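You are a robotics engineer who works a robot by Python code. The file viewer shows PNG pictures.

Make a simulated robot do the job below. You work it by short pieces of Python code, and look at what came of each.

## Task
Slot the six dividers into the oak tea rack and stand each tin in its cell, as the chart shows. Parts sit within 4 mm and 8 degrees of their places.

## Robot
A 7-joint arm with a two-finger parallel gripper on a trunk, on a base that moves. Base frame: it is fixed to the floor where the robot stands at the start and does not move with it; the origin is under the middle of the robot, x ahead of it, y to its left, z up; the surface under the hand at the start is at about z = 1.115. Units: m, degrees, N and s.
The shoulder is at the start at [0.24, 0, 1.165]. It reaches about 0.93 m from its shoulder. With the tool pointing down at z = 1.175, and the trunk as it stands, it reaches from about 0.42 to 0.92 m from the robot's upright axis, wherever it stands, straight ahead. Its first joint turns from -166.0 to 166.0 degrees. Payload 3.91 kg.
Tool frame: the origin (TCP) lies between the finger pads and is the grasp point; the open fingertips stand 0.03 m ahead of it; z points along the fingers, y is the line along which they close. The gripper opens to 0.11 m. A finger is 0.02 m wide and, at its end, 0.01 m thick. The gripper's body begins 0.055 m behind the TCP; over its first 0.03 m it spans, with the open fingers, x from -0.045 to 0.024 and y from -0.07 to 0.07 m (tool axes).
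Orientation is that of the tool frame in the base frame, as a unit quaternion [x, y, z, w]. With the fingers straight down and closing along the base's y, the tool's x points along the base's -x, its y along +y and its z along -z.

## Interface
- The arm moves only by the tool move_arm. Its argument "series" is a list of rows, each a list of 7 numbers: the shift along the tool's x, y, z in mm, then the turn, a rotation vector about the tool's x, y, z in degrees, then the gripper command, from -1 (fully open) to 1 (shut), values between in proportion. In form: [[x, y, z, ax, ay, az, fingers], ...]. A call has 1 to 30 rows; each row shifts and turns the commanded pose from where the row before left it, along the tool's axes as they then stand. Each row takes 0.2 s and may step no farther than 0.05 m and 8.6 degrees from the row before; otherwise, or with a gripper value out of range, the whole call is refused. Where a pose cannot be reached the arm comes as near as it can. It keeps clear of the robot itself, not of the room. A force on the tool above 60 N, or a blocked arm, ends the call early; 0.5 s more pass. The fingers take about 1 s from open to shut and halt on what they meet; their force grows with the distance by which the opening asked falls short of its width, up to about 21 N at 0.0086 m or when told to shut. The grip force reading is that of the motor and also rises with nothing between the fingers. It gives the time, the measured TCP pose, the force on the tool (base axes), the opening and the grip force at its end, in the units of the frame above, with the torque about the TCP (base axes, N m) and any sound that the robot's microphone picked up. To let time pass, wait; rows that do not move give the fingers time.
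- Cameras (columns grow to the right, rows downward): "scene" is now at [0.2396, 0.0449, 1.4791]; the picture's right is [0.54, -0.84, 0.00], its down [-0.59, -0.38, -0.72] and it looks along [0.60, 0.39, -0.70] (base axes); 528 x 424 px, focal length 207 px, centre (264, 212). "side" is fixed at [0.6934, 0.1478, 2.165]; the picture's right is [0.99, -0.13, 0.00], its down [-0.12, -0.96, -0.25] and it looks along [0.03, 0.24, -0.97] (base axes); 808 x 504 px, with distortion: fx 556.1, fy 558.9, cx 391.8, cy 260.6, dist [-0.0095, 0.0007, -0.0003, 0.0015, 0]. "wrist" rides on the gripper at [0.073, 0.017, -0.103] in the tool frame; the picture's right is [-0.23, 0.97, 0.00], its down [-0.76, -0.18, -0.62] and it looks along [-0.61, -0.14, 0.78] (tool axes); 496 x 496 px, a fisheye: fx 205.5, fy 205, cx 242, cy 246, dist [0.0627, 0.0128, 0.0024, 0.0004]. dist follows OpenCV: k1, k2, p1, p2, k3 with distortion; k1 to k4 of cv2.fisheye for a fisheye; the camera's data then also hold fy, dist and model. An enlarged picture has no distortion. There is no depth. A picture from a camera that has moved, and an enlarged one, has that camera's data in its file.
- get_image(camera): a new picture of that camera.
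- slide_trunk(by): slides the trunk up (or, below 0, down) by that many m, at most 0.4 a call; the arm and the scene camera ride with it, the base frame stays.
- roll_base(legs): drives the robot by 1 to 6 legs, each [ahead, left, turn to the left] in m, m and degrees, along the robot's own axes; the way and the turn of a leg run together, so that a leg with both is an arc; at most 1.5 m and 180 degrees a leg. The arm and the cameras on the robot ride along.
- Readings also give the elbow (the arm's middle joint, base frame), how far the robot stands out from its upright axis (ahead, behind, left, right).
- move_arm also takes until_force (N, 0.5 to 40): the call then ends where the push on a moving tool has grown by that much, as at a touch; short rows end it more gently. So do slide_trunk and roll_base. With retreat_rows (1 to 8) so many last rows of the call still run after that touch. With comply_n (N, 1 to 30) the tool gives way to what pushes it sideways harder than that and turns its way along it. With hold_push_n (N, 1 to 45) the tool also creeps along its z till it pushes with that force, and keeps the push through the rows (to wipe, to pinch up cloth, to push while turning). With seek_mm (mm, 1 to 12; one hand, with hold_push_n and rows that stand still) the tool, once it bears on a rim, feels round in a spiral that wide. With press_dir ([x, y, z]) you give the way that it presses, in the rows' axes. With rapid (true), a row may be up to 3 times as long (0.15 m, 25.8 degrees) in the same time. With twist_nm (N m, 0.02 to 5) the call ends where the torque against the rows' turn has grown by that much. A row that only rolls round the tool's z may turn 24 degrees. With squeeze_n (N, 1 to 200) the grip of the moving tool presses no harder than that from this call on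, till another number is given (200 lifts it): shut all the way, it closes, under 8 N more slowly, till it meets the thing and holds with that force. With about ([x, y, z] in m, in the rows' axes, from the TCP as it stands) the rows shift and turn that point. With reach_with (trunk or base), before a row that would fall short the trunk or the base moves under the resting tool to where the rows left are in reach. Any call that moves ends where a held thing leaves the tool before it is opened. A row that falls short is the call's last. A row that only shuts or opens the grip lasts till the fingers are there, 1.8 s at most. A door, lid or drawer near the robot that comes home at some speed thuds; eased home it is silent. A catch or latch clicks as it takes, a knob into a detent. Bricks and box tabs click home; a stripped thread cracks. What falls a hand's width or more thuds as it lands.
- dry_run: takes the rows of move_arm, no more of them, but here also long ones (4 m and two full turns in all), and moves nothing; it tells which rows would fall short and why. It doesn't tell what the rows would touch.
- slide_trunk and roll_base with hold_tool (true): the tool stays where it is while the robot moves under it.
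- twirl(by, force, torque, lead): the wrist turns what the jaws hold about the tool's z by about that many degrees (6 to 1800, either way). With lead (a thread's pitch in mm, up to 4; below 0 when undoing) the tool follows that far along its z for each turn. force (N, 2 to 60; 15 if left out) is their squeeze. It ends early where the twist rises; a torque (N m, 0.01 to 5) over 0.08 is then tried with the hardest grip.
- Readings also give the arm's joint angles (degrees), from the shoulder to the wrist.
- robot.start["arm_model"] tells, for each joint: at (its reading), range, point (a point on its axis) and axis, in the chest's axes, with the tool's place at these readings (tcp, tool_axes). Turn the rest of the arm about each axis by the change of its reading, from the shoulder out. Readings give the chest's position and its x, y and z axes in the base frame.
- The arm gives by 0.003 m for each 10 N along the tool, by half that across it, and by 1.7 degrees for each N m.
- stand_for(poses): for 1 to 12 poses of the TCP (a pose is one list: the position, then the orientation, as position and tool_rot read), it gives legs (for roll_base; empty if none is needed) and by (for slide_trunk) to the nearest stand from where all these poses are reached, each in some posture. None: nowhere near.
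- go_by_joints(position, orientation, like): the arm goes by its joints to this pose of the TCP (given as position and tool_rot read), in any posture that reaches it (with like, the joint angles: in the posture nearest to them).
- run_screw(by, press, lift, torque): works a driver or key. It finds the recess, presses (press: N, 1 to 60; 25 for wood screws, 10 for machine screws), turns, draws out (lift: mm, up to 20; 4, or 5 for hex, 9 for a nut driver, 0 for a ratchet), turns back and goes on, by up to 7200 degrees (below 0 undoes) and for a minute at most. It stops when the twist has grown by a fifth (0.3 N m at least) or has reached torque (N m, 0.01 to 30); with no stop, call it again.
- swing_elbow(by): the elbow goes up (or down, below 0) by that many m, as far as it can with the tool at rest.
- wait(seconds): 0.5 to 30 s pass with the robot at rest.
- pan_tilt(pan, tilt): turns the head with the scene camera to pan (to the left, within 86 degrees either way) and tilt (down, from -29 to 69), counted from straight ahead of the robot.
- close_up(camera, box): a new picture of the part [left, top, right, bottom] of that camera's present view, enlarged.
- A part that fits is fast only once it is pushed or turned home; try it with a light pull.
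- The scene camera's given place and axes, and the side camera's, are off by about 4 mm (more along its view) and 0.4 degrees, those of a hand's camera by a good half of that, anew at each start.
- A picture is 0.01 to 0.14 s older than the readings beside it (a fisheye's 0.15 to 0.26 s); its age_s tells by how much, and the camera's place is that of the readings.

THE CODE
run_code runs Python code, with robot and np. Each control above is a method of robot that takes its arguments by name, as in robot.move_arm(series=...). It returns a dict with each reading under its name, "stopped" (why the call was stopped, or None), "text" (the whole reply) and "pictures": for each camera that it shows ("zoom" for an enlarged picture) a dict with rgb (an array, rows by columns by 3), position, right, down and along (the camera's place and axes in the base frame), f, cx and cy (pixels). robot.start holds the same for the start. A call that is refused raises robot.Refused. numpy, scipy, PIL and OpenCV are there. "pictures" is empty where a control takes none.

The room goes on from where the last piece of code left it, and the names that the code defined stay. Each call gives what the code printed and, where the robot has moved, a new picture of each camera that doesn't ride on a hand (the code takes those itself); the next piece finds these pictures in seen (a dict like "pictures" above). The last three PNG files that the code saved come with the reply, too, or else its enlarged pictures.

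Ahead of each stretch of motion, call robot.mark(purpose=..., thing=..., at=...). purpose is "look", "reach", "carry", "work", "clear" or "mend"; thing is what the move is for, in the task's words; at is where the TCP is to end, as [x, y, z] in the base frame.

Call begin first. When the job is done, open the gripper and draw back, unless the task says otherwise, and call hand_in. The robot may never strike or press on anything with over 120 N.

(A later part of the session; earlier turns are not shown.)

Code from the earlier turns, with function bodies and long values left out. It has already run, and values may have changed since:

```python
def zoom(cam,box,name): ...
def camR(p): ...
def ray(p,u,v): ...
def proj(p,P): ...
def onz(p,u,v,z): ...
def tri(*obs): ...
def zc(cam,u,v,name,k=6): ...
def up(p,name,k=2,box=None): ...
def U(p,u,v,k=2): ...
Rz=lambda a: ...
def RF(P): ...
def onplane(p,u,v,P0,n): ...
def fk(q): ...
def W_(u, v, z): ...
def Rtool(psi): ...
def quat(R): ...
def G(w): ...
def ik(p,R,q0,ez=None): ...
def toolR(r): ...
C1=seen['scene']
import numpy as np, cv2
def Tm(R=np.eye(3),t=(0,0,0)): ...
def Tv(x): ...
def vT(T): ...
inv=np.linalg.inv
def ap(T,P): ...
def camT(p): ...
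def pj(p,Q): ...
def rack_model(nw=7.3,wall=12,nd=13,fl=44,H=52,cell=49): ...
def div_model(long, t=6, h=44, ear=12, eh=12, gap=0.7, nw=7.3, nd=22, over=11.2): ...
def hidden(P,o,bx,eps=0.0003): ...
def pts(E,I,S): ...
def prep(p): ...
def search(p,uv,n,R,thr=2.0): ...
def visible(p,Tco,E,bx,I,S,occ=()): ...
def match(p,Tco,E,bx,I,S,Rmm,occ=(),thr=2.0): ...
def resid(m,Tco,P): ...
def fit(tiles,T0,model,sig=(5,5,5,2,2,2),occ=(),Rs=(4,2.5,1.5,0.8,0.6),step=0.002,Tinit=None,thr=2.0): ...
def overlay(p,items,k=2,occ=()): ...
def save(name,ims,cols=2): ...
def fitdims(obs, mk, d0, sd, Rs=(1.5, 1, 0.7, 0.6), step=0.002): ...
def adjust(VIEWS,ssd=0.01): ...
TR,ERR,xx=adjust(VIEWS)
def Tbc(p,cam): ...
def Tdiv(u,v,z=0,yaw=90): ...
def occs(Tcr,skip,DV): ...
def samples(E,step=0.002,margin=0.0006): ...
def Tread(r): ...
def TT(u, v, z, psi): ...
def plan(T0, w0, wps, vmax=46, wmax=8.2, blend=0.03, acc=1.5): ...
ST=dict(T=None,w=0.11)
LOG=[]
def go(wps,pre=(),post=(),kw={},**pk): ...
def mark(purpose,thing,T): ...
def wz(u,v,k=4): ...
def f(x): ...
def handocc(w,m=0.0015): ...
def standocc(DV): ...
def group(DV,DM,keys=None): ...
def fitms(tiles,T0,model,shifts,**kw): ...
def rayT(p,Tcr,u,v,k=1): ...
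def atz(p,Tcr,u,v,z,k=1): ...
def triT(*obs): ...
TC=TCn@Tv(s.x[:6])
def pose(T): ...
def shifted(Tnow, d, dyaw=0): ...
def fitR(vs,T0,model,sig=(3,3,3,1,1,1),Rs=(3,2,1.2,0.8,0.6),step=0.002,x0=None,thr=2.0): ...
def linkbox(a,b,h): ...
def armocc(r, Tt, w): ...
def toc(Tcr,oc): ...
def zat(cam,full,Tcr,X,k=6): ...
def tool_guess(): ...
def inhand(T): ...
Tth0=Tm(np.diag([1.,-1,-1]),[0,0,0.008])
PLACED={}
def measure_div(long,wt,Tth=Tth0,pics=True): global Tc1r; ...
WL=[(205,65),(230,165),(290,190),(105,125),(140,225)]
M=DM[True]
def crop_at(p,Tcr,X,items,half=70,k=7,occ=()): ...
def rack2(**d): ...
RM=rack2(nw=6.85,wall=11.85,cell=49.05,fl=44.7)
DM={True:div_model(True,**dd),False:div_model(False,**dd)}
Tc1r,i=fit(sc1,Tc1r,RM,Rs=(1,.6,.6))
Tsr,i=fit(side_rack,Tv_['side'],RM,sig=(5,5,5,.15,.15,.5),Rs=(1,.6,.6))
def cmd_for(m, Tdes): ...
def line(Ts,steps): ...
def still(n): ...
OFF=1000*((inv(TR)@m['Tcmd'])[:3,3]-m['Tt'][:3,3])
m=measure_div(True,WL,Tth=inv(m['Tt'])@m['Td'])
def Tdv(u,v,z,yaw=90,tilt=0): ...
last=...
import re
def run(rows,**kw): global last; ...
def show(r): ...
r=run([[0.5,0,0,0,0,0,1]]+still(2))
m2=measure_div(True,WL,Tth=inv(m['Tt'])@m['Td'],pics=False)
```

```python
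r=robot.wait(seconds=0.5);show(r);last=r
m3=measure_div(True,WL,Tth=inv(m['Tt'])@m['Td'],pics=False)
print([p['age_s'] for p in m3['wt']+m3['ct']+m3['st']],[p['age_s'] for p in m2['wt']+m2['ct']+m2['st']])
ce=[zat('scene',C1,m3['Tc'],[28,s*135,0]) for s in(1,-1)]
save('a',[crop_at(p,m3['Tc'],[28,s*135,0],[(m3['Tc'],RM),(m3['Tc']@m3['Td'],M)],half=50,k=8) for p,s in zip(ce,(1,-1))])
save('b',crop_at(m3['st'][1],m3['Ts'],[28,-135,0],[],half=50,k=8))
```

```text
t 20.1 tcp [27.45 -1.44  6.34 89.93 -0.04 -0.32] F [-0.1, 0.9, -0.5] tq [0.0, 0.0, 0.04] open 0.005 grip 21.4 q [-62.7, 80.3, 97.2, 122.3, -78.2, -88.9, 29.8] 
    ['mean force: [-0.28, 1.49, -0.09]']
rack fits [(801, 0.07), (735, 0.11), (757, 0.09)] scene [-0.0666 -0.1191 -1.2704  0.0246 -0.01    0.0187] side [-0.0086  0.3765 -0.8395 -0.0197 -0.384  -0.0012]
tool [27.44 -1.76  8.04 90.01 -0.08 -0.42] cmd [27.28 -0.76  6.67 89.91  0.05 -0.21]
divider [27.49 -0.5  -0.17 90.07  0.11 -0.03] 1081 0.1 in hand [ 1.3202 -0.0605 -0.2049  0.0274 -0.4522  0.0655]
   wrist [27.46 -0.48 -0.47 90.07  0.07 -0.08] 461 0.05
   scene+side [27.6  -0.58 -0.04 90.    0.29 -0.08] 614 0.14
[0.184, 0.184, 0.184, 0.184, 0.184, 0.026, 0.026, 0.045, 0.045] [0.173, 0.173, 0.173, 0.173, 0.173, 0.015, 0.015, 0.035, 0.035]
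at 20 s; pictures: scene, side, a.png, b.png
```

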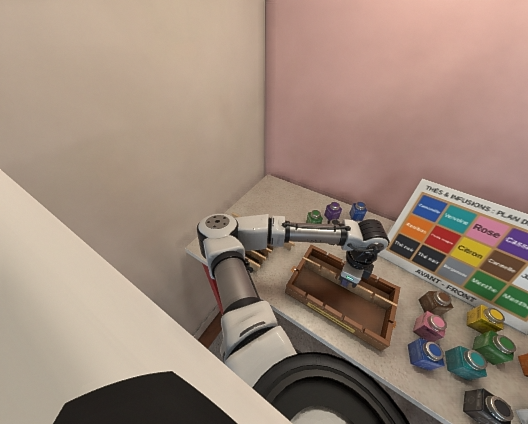

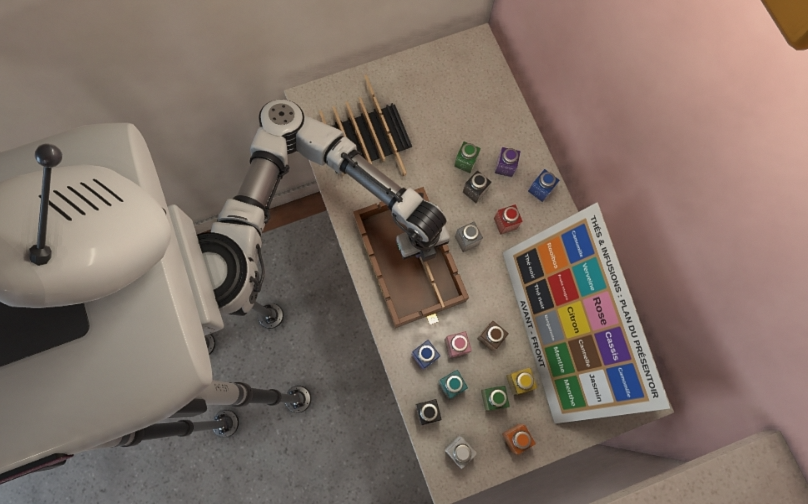

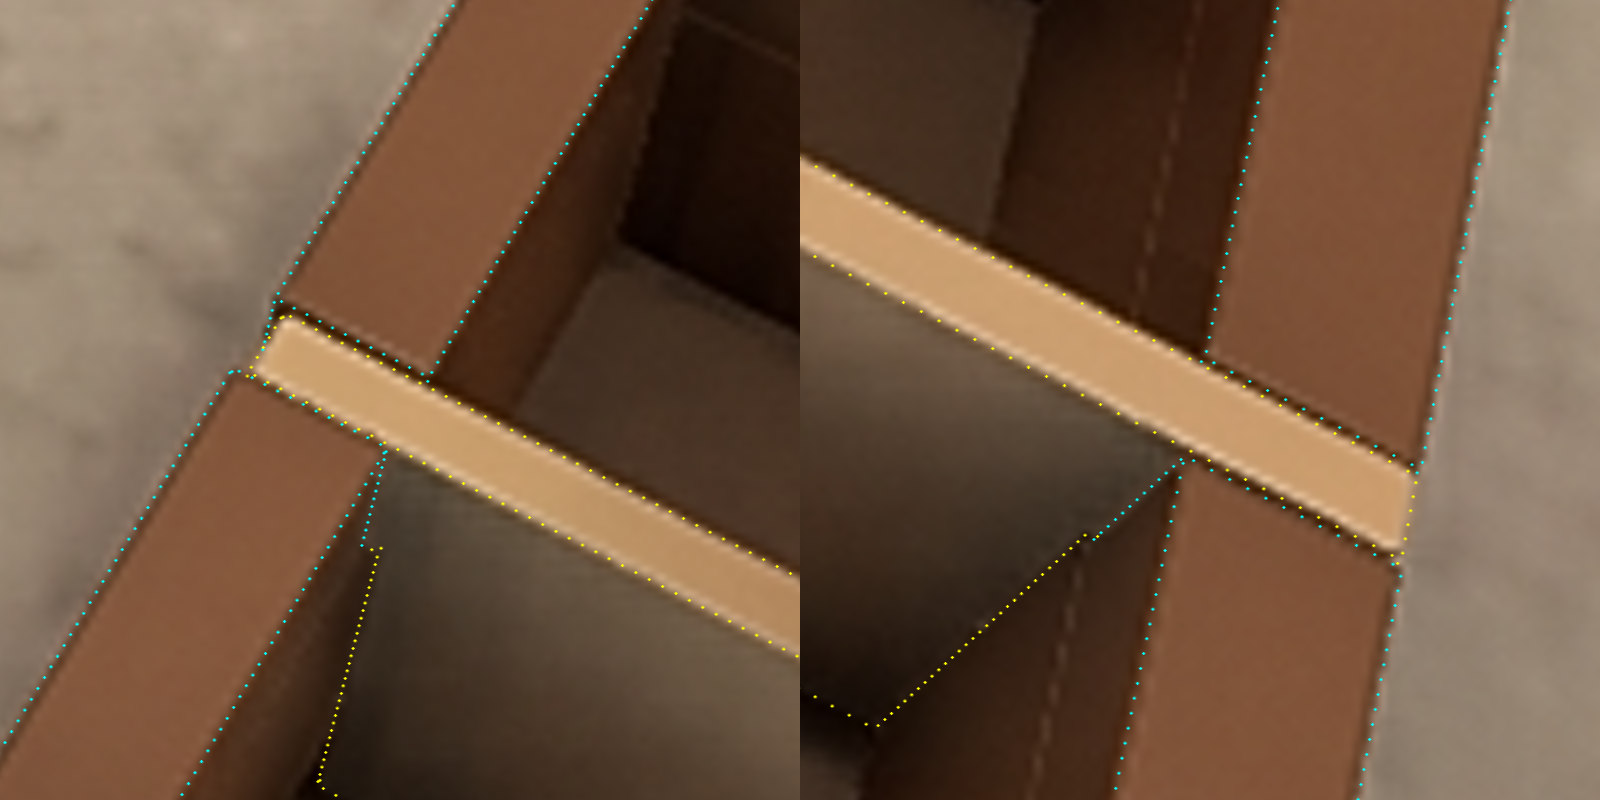

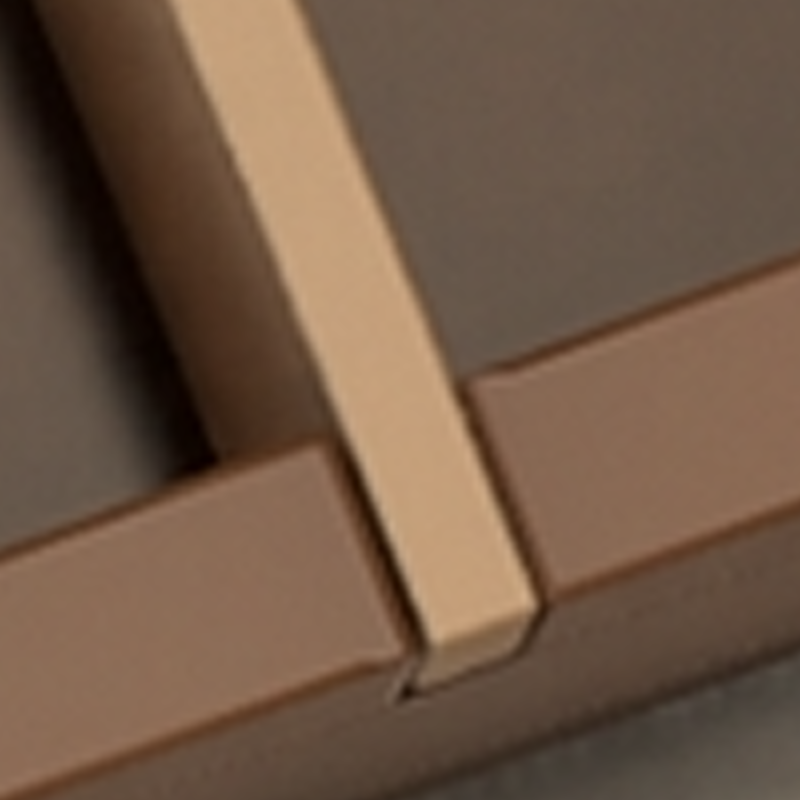

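```python
r=run([[0.35,0,0,0,0,0,1],[0.35,0,0,0,0,0,1]])
r=robot.wait(seconds=0.5);show(r);last=r
m3=measure_div(True,WL,Tth=inv(m3['Tt'])@m3['Td'],pics=False);save('a',m3['ct'][0]['rgb'])
```

```text
t 20.7 tcp [27.38 -1.32  6.34 89.93 -0.04 -0.32] F [1.1, -0.5, 2.7] tq [0.03, -0.02, 0.01] open 0.005 grip 20.0 q [-62.8, 80.3, 97.2, 122.4, -78.1, -88.9, 29.8] 
t 21.2 tcp [27.11 -1.15  6.34 89.84  0.12 -0.34] F [0.7, -0.6, 2.3] tq [0.05, -0.02, 0.01] open 0.005 grip 21.0 q [-62.9, 80.3, 97.2, 122.4, -78.1, -88.8, 29.9] 
    ['mean force: [0.88, -0.61, 2.78]']
rack fits [(808, 0.07), (748, 0.12), (762, 0.11)] scene [ 0.0114  0.0785 -1.39    0.022   0.0012  0.0253] side [-0.002   0.2998 -0.7884 -0.2903 -0.0114  0.0117]
tool [27.06 -1.47  8.04 89.94  0.02 -0.44] cmd [27.28 -0.06  6.67 89.91  0.05 -0.21]
divider [27.12 -0.21 -0.15 90.    0.01 -0.06] 1069 0.1 in hand [ 1.3225 -0.064  -0.1784  0.0233 -0.4937  0.0575]
   wrist [27.11 -0.18 -0.44 90.01  0.   -0.09] 470 0.06
   scene+side [27.15 -0.31  0.07 89.96 -0.01 -0.12] 594 0.14
at 21 s; pictures: scene, side, a.png
```

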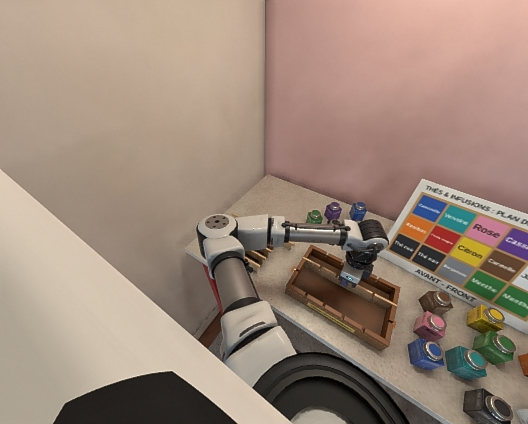

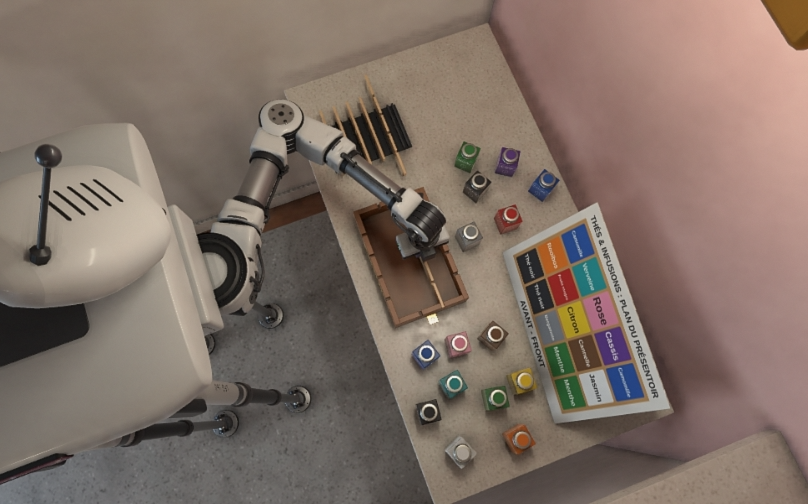

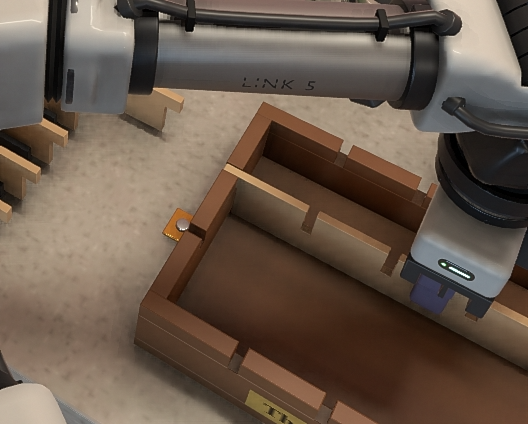

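```python
PLACED['L2']=m3['Td'].copy()
Tc=inv(TR)@ST['T'];u0,v0,z0=1000*Tc[:3,3]
mark('clear','long divider',TR@TT(u0,v0,50,90))
r=run([[0,0,0,0,0,0,G(0.024)]])
Tg=TR@TT(65.3,346,3.5,90.05);mark('reach','second long divider',Tg)
r=go([(TR@TT(u0,v0,55,90.05),None),(TR@TT(65.3,346,55,90.05),None),(Tg,None)],blend=[0.022,0.022],vmax=42,acc=2,post=[[0,0,0,0,0,0,1]])
wq=wz(235,190);up(wq,'a')
```

```text
t 22.0 tcp [26.23 -0.95  4.74 89.84  0.12 -0.34] F [-0.7, 0.1, 0.2] tq [-0.01, 0.0, 0.0] open 0.0239 grip 0.0 q [-62.9, 80.2, 97.4, 122.4, -77.9, -88.8, 29.9] 
    ['mean force: [0.62, -0.41, 1.59]']
t 25.7 tcp [ 65.94 343.65   3.24  90.18  -0.02  -0.16] F [-1.0, 0.4, 0.0] tq [0.0, 0.03, 0.02] open 0.0051 grip 21.1 q [-82.9, 81.8, 93.6, 87.9, -82.0, -86.2, 84.3]
at 26 s; pictures: scene, side, a.png
```

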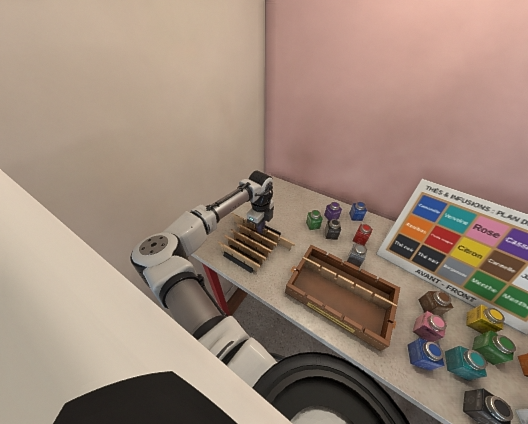

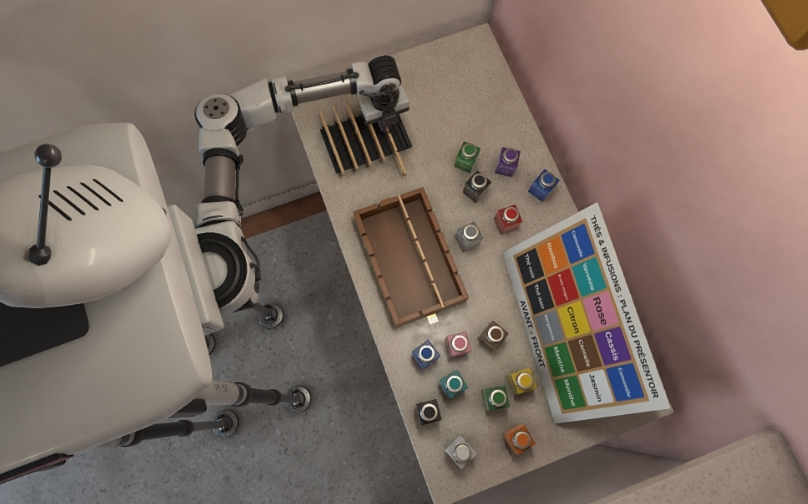

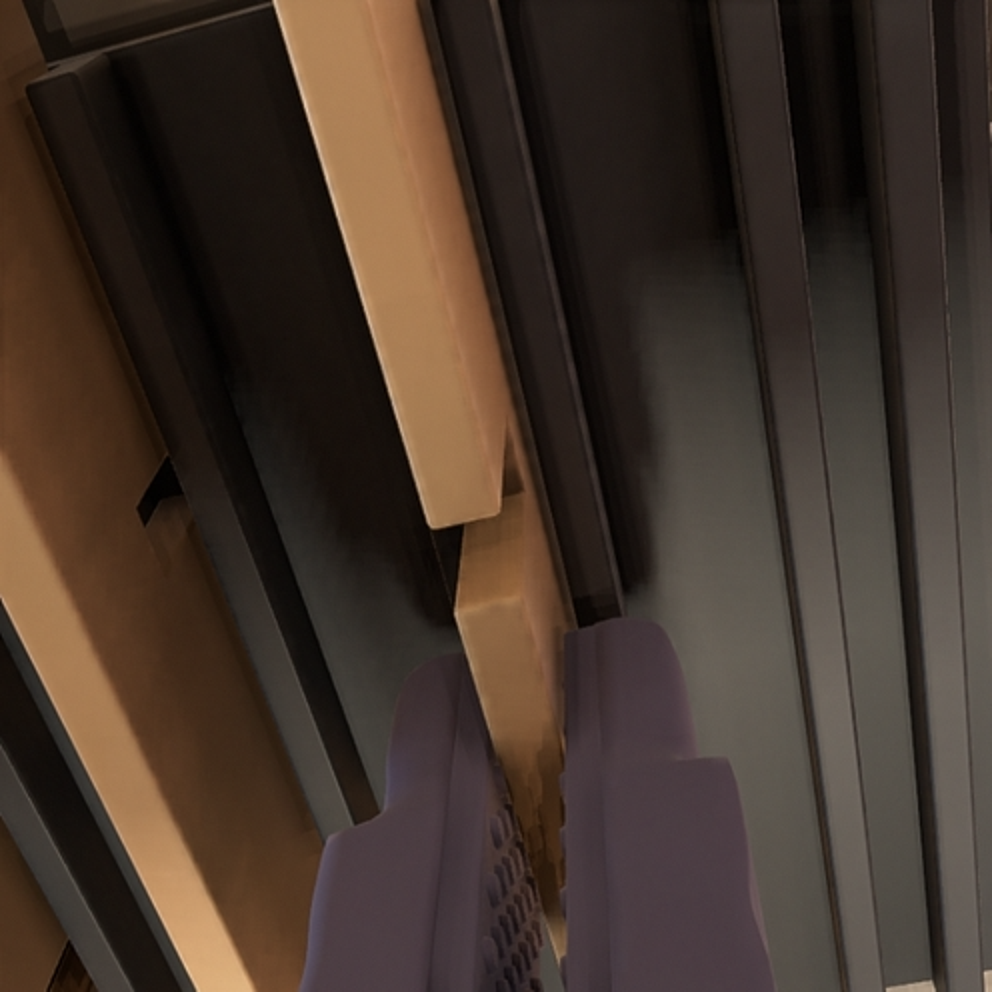

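```python
def inhand(long):
    wt=[wz(205,65),wz(230,165)];hw=[(inv(TC),handocc(.005))]
    T,i=max((fit(wt,inv(TC)@Tth0,DM[long],sig=(3,.3,1.5,.3,.6,.2),occ=hw,Rs=(2,1.2,.8,.6),Tinit=inv(TC)@Tth0@Tv([dx,0,0,0,0,0])) for dx in(-1.5,0,1.5,3)),key=lambda a:-a[1]['med']-0.0005*(-a[1]['n']))
    print('in hand',i['x'],i['n'],i['med']);return TC@T
def check_placed():
    ct=[zc('scene',322,280,None),zc('scene',365,310,None)];st=[zc('side',400,222,None),zc('side',422,292,None)]
    arm=armocc(last,tool_guess(),last['opening']);out={}
    for k,T0 in PLACED.items():
        pl=[(T,DM[j[0]=='L'][1]) for j,T in PLACED.items()]
        if k==list(PLACED)[0]:
            Tc,i2=fit(ct,Tc1r,RM,sig=(2,2,2,.1,.1,.1),occ=toc(Tc1r,arm+pl),Rs=(2.5,1.5,1,.6));Ts,i3=fit(st,Tsr,RM,sig=(.5,.5,.5,.05,.05,.05),occ=toc(Tsr,arm+pl),Rs=(1.5,1,.6))
        rk=[(T,DM[j[0]=='L'][1]) for j,T in PLACED.items() if j!=k]+[(np.eye(4),RM[1])]
        T,i=fitR([(p,Tc,toc(Tc,arm+rk)) for p in ct]+[(p,Ts,toc(Ts,arm+rk)) for p in st],T0,DM[k[0]=='L'],sig=(1,1,1,.5,.3,.3),Rs=(1,.8,.6));out[k]=T;print(k,pose(T),i['n'],round(i['med'],2))
    PLACED.update(out);return ct,st
_=check_placed()
Tth=inhand(True)
Tc=inv(TR)@ST['T'];u0,v0,z0=1000*Tc[:3,3]
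OFF=np.array([0.2,0,-0.8])
def cmd_nom(Tdes,Tth):
    T=Tdes@inv(Tth);T[:3,3]+=OFF/1000;return TR@T
Th=cmd_nom(Tdiv(-27.5,-0.1,49),Tth);Th2=cmd_nom(Tdiv(-27.5,-0.1,72),Tth);print(pose(inv(TR)@Th))
```

```text
L2 [27.13 -0.32 -0.17 89.98  0.02  0.04] 1389 0.1
in hand [ 0.6338 -0.1233  0.5519  0.0501  0.0321 -0.0772] 358 0.07795562972912623
[-27.43  -0.74  55.65  90.08   0.05   0.03]
at 26 s; pictures: 165_zoom.png, 166_zoom.png, 167_zoom.png
```

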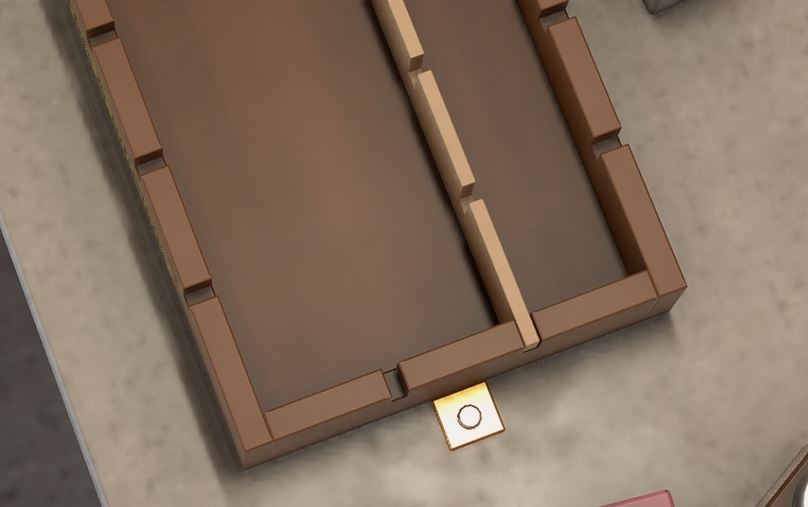

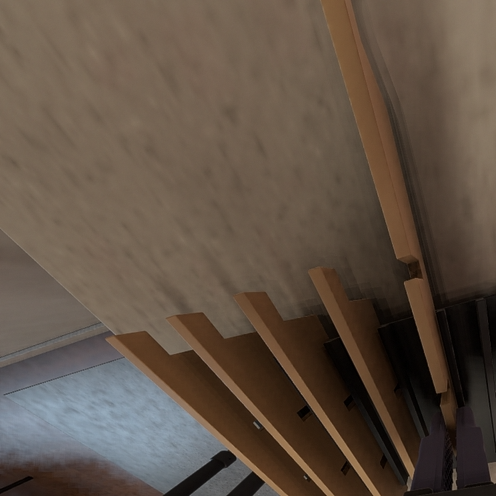

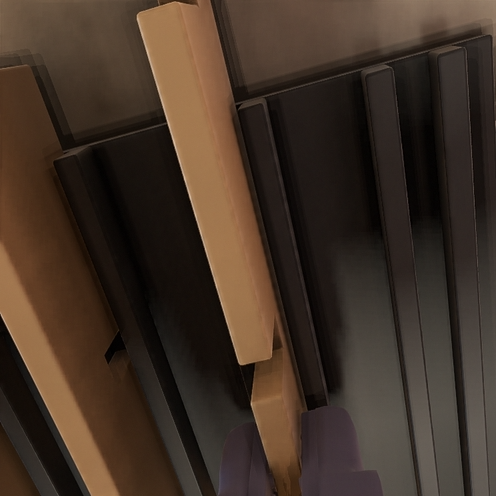

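```python
Th2=cmd_nom(Tdiv(-27.5,-0.1,75),Tth)
mark('carry','second long divider',cmd_nom(Tdiv(-27.5,0,0),Tth))
r=go([(TR@TT(u0,v0,82,90.05),None),(Th2,None),(Th,None)],blend=[0.02,0.016],vmax=40,acc=2)
def settle():
    global last
    last=robot.wait(seconds=0.5);show(last)
settle()
WL=[(205,65),(230,165),(315,190),(330,90),(140,215),(120,120)]
m=measure_div(True,WL,Tth=Tth);m['Tcmd']=ST['T'].copy()
```

```text
t 29.0 tcp [-26.76  -1.82  56.34  90.18  -0.02  -0.16] F [0.0, -0.6, -0.3] tq [0.0, -0.01, 0.02] open 0.0051 grip 20.9 q [-67.5, 84.4, 92.9, 133.5, -84.0, -91.7, 23.7] 
t 29.5 tcp [-26.81  -1.6   56.74  90.18  -0.02  -0.16] F [0.3, -0.6, -0.4] tq [-0.01, -0.02, 0.0] open 0.0051 grip 20.9 q [-67.5, 84.4, 92.8, 133.6, -84.1, -91.7, 23.7] 
    ['mean force: [-0.29, 0.15, -0.51]']
rack fits [(1337, 0.08), (693, 0.16), (699, 0.07)] scene [ 0.0285 -0.0334 -2.6393  0.0191 -0.0586  0.0398] side [-0.0369  0.2906 -0.6233 -0.0216 -0.0005 -0.0128]
tool [-26.58  -2.03  57.    90.26  -0.09  -0.29] cmd [-27.42  -0.74  55.66  90.08   0.05   0.03]
divider [-26.47  -1.66  49.32  90.36  -0.08  -0.02] 1035 0.1 in hand [ 0.4114 -0.1318  0.3209 -0.1707 -0.3114  0.1019]
   wrist [-26.55  -1.47  49.31  90.33  -0.1    0.13] 406 0.04
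   scene+side [-26.26  -1.76  49.04  90.3   -0.07   0.01] 624 0.09
at 29 s; pictures: scene, side, a.png, c.png
```

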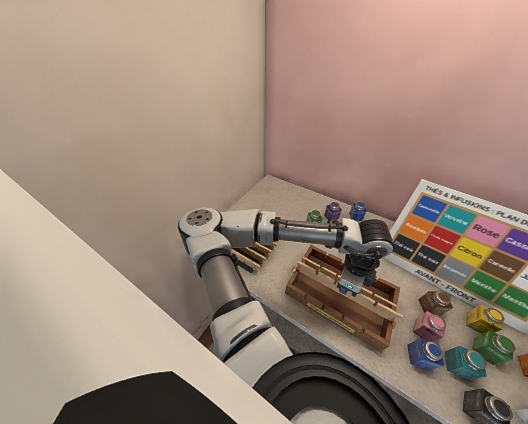

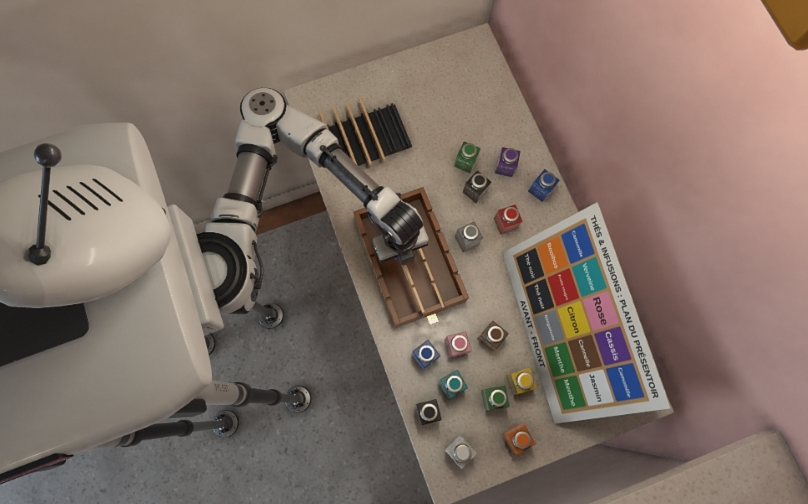

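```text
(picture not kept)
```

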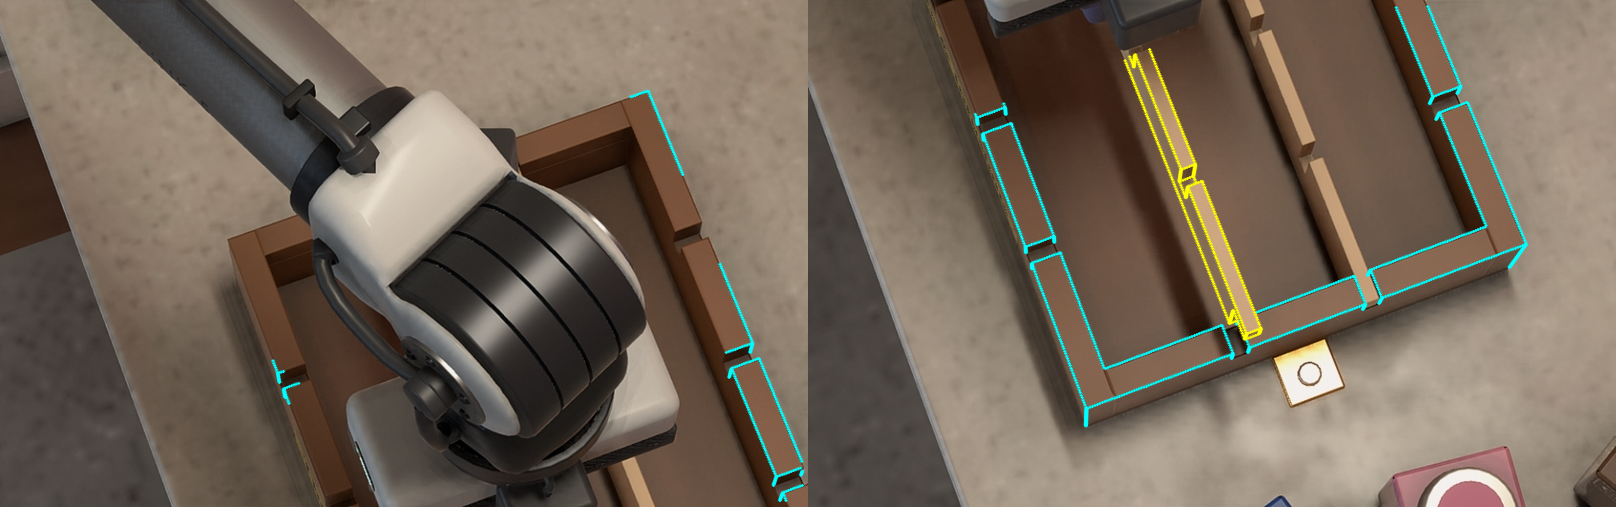

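```python
r=run(line([cmd_for(m,Tdiv(-27.5,0.2,47.5)),cmd_for(m,Tdiv(-27.5,0.2,45.5)),cmd_for(m,Tdiv(-27.5,0.2,16))],[1,1,6]),until_force=4)
settle()
m1=m;m=measure_div(True,WL,Tth=inv(m['Tt'])@m['Td'],pics=False);m['Tcmd']=ST['T'].copy()
save('a',m['ct'])
```

```text
t 31.5 tcp [-27.93  -1.55  22.84  89.61  -0.04  -0.32] F [0.4, 0.4, 0.7] tq [0.0, -0.02, -0.02] open 0.0051 grip 21.2 q [-68.1, 82.0, 97.9, 133.0, -78.9, -89.6, 24.9] 
t 32.0 tcp [-27.9   -1.45  22.94  89.61  -0.11  -0.23] F [0.2, 1.0, -0.8] tq [-0.01, 0.02, -0.04] open 0.0051 grip 21.0 q [-68.1, 82.0, 97.9, 133.0, -78.9, -89.7, 24.9] 
    ['mean force: [-0.07, 0.22, -0.89]']
rack fits [(951, 0.07), (706, 0.09), (702, 0.1)] scene [ 0.018  -0.0266 -2.5943  0.0222 -0.0405  0.0365] side [-0.0403  0.0816 -0.1741 -0.048   0.0054  0.0364]
tool [-27.91  -0.43  23.2   89.77  -0.06  -0.27] cmd [-28.36   1.31  22.34  89.72  -0.03   0.01]
divider [-27.84   0.08  15.59  89.84   0.01   0.  ] 979 0.09 in hand [ 0.5448 -0.0728  0.3924 -0.0513 -0.2734  0.0721]
   wrist [-27.87   0.15  15.57  89.85  -0.06   0.13] 409 0.04
   scene+side [-27.64   0.03  15.41  89.75   0.13   0.06] 568 0.11
Traceback (most recent call last):
  File "code38", line 5, in <module>
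    save('a',m['ct'])
    ~~~~^^^^^^^^^^^^^
AttributeError: 'dict' object has no attribute 'shape'
at 32 s; pictures: scene, side, 190_zoom.png, 191_zoom.png, 192_zoom.png
```

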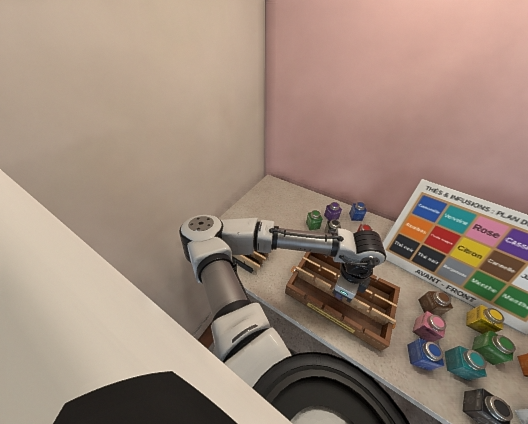

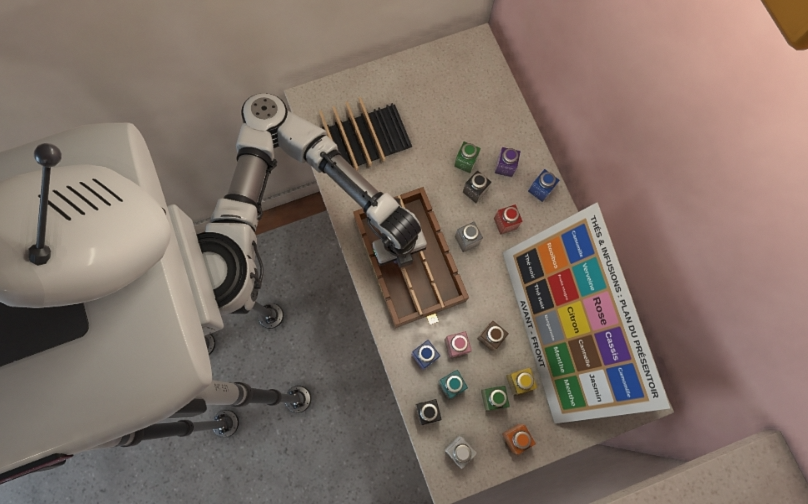

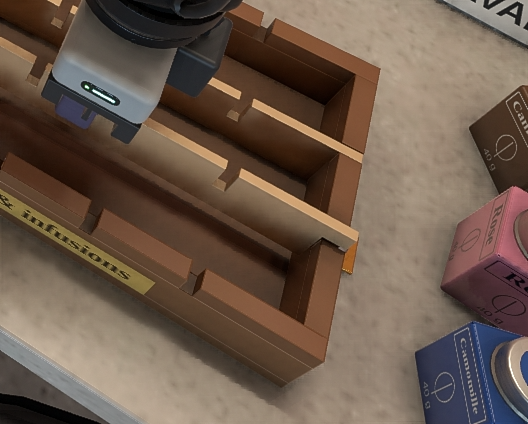

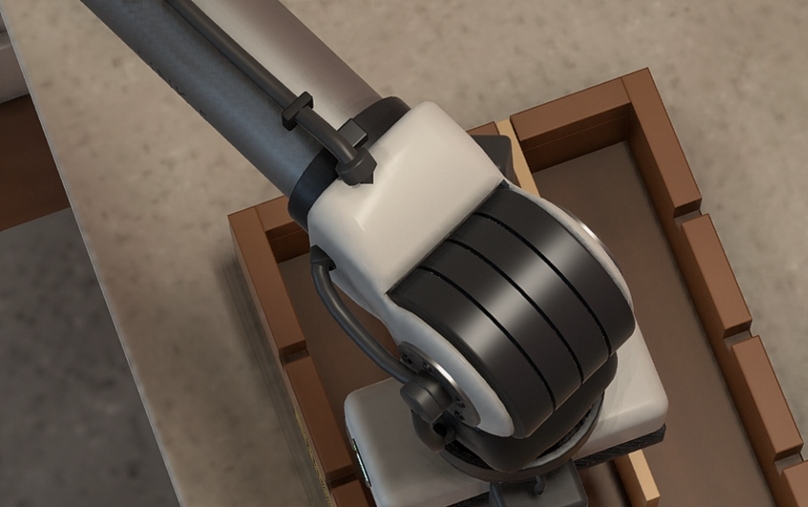

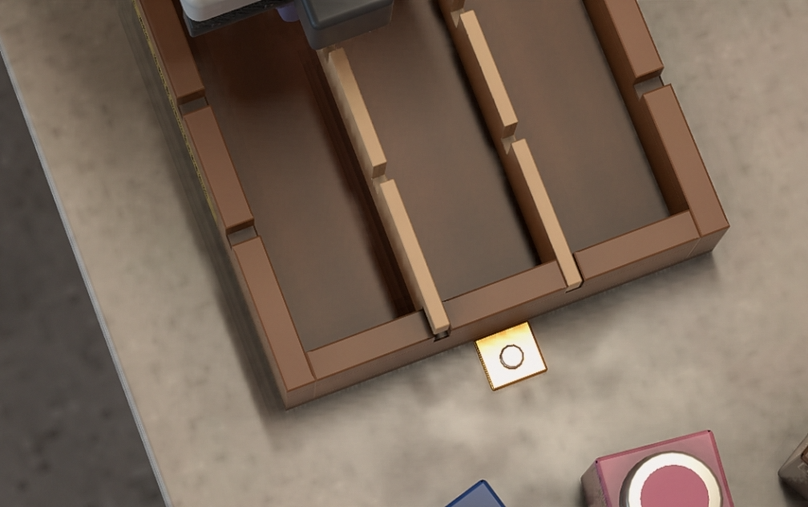

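```python
r=run(line([cmd_for(m,Tdiv(-27.5,-0.1,14.6,90.02)),cmd_for(m,Tdiv(-27.5,-0.1,11,90.02)),cmd_for(m,Tdiv(-27.5,-0.1,-2.5,90.02))],[1,2,4]),until_force=5)
m1=m;m=measure_div(True,WL,Tth=inv(m['Tt'])@m['Td'],pics=False);m['Tcmd']=ST['T'].copy()
def rgbs(l): return [p['rgb'] for p in l]
save('a',rgbs(m['ct']))
```

```text
t 34.4 tcp [-29.3   -1.74   6.94  89.61  -0.11  -0.23] F [-0.2, 0.5, 0.7] tq [-0.03, 0.0, 0.01] open 0.0051 grip 20.9 q [-68.1, 81.9, 100.2, 132.5, -77.3, -88.0, 24.9] STOP: stopped in row 7: the force on the tool changed by as much as was asked; th
rack fits [(788, 0.08), (768, 0.09), (737, 0.06)] scene [ 0.1156 -0.0435 -0.3166  0.0032 -0.023   0.023 ] side [ 0.0208  0.3713 -0.7933 -0.0389  0.0156 -0.0115]
tool [-27.9   -0.36   7.36  89.8   -0.07  -0.23] cmd [-28.01   1.21   6.96  89.9   -0.03   0.01]
divider [-27.87   0.12  -0.26  89.95  -0.05   0.02] 934 0.09 in hand [ 0.5108 -0.0342  0.3829 -0.1159 -0.212   0.1519]
   wrist [-27.86   0.2   -0.22  89.99  -0.11   0.17] 401 0.05
   scene+side [-27.88   0.05  -0.14  89.96   0.01  -0.04] 527 0.11
at 34 s; pictures: scene, side, a.png
```

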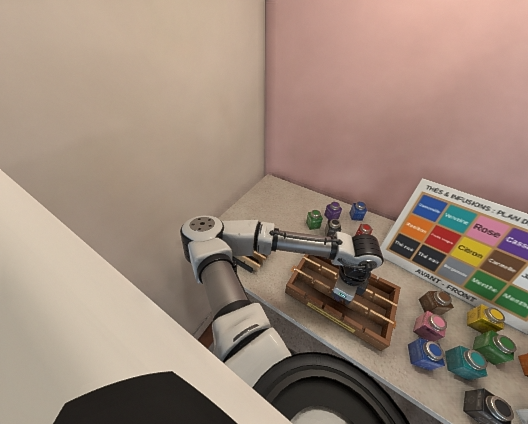

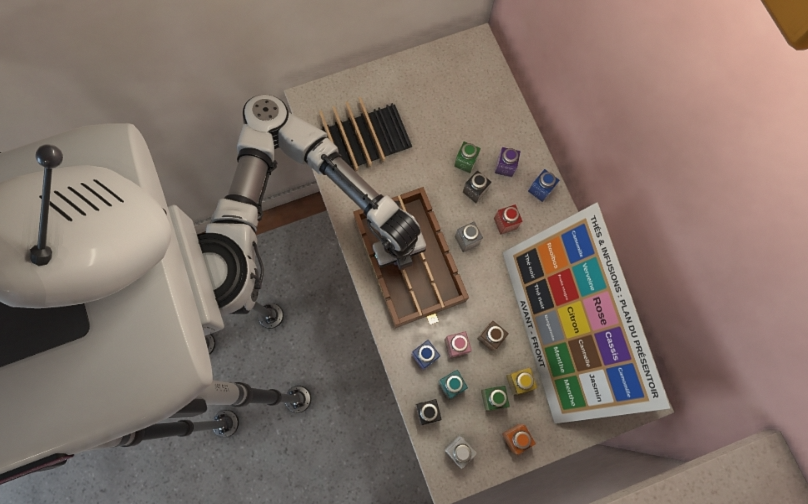

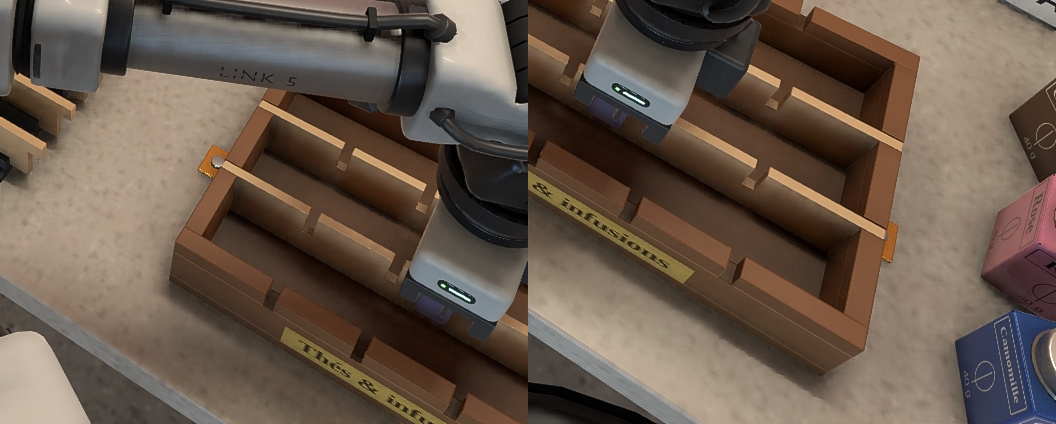

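```python
PLACED['L1']=m['Td'].copy()
def release_and_fetch(thing_done,u,thing):
    Tc=inv(TR)@ST['T'];u0,v0,z0=1000*Tc[:3,3];psi=pose(Tc)[3]
    mark('clear',thing_done,TR@TT(u0,v0,50,psi))
    r=run([[0,0,0,0,0,0,G(0.024)]])
    assert r['opening']>0.02
    Tg=TR@TT(u,346,3.5,90.05);mark('reach',thing,Tg)
    r=go([(TR@TT(u0,v0,58,psi),None),(TR@TT(u,346,58,90.05),None),(Tg,None)],blend=[0.02,0.022],vmax=42,acc=2,post=[[0,0,0,0,0,0,1]])
    return r
r=release_and_fetch('second long divider',29.2,'short divider')
_=check_placed()
Tth=inhand(False)
save('a',[wz(225,150,3)['rgb']]+rgbs(_[0]),3)
```

```text
t 35.1 tcp [-29.42  -1.81   6.84  89.61  -0.11  -0.23] F [0.1, 0.4, -0.9] tq [0.01, 0.01, 0.04] open 0.0243 grip 0.2 q [-68.1, 81.9, 100.2, 132.5, -77.3, -88.0, 24.9] 
    ['mean force: [-0.04, 0.12, 0.37]']
t 38.8 tcp [ 28.43 344.4    2.14  90.09   0.14  -0.18] F [0.1, -0.2, -0.8] tq [0.06, 0.0, 0.02] open 0.0054 grip 21.0 q [-88.7, 83.0, 95.5, 94.8, -82.7, -85.0, 83.3] 
L2 [27.11 -0.31 -0.12 89.99 -0.02 -0.01] 1383 0.1
L1 [-27.87  -0.    -0.1   89.95   0.1    0.01] 1391 0.07
in hand [ 0.204  -0.1284  1.475   0.5567 -0.3656 -0.1628] 225 0.10977081741665802
at 39 s; pictures: scene, side, a.png
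```

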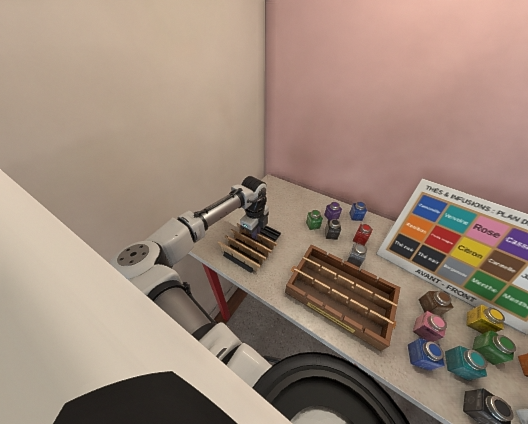

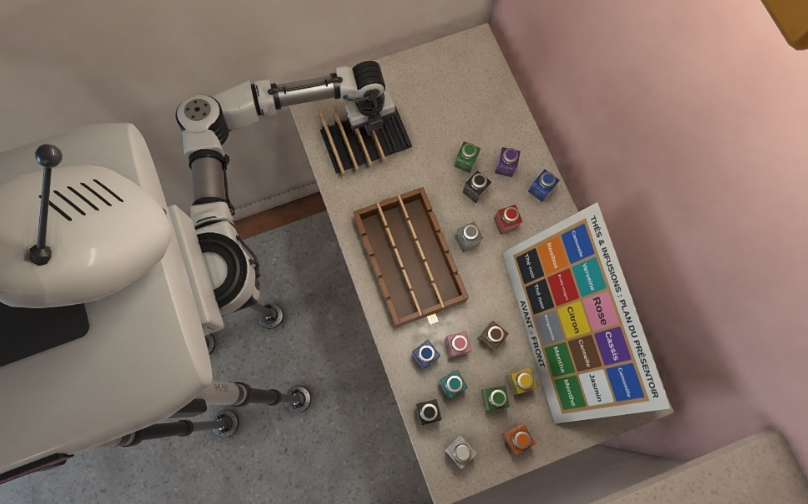

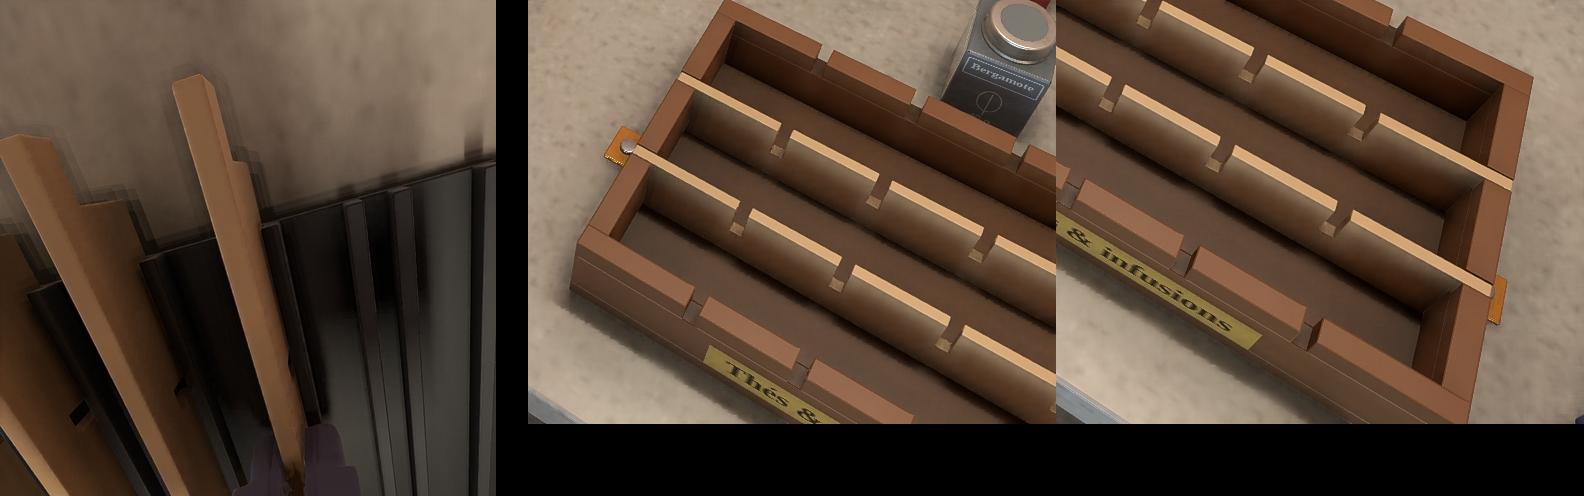

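```python
def carry_short(v,Tth,thing):
    Tc=inv(TR)@ST['T'];u0,v0,z0=1000*Tc[:3,3]
    mark('carry',thing,cmd_nom(Tdiv(0,v,0,0),Tth))
    r=go([(TR@TT(u0,v0,84,90.05),None),(cmd_nom(Tdiv(-.2,v,77,0),Tth),None),(cmd_nom(Tdiv(-.2,v,49.5,0),Tth),None)],blend=[0.018,0.016],vmax=40,acc=2)
    settle()
OFF=np.array([-0.4,1.2,-0.8])
Tth=Tth0@Tv([0.3,-0.1,0.5,0,0,0])
carry_short(-82.6,Tth,'short divider')
w5=robot.get_image(camera='wrist')['pictures']['wrist']
WS=[(215,95),(230,170),(320,130),(370,190),(130,165),(130,235)]
m=measure_div(False,WS,Tth=Tth);m['Tcmd']=ST['T'].copy()
up(w5,'b')
```

```text
t 42.4 tcp [ -2.76 -81.98  56.64  -0.17   0.34  -0.04] F [0.1, 0.8, -0.3] tq [-0.01, -0.02, 0.04] open 0.0054 grip 21.3 q [-52.2, 86.3, 93.6, 127.7, -84.7, -89.2, 104.6] 
t 42.9 tcp [ -1.82 -81.48  58.34  -0.05   0.34  -0.04] F [0.5, 0.3, -0.1] tq [0.02, -0.02, 0.02] open 0.0054 grip 21.2 q [-52.2, 86.4, 93.2, 127.7, -85.0, -89.5, 104.5] 
    ['mean force: [-0.18, -0.28, -0.29]']
rack fits [(838, 0.05), (508, 0.08), (746, 0.11)] scene [ 0.3077 -0.155  -5.2527 -0.0212 -0.1145  0.011 ] side [-0.0512 -0.2696  0.8446  0.0355  0.0202 -0.05  ]
tool [ -2.02 -80.53  58.3    0.05   0.15  -0.02] cmd [ -0.9 -81.3  56.2  -0.    0.   -0. ]
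divider [ -1.85 -80.66  51.7    0.07  -0.27   0.04] 609 0.09 in hand [ 0.1476 -0.1277  1.3958 -0.0199 -0.1238  0.0222]
   wrist [ -1.55 -80.56  50.68   0.18   0.05   0.2 ] 164 0.03
   scene+side [ -1.99 -80.59  51.93   0.12  -0.35   0.03] 445 0.09
at 43 s; pictures: scene, side, a.png, c.png, b.png
```

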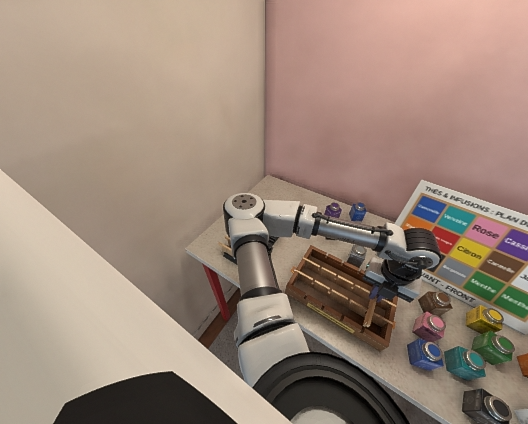

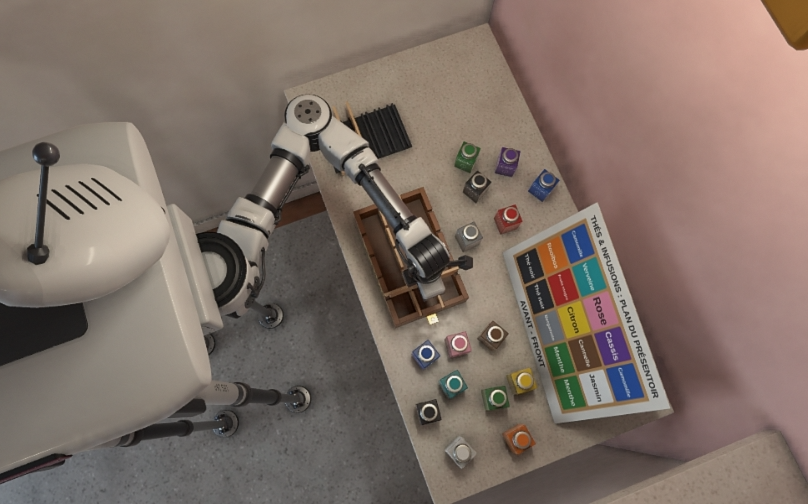

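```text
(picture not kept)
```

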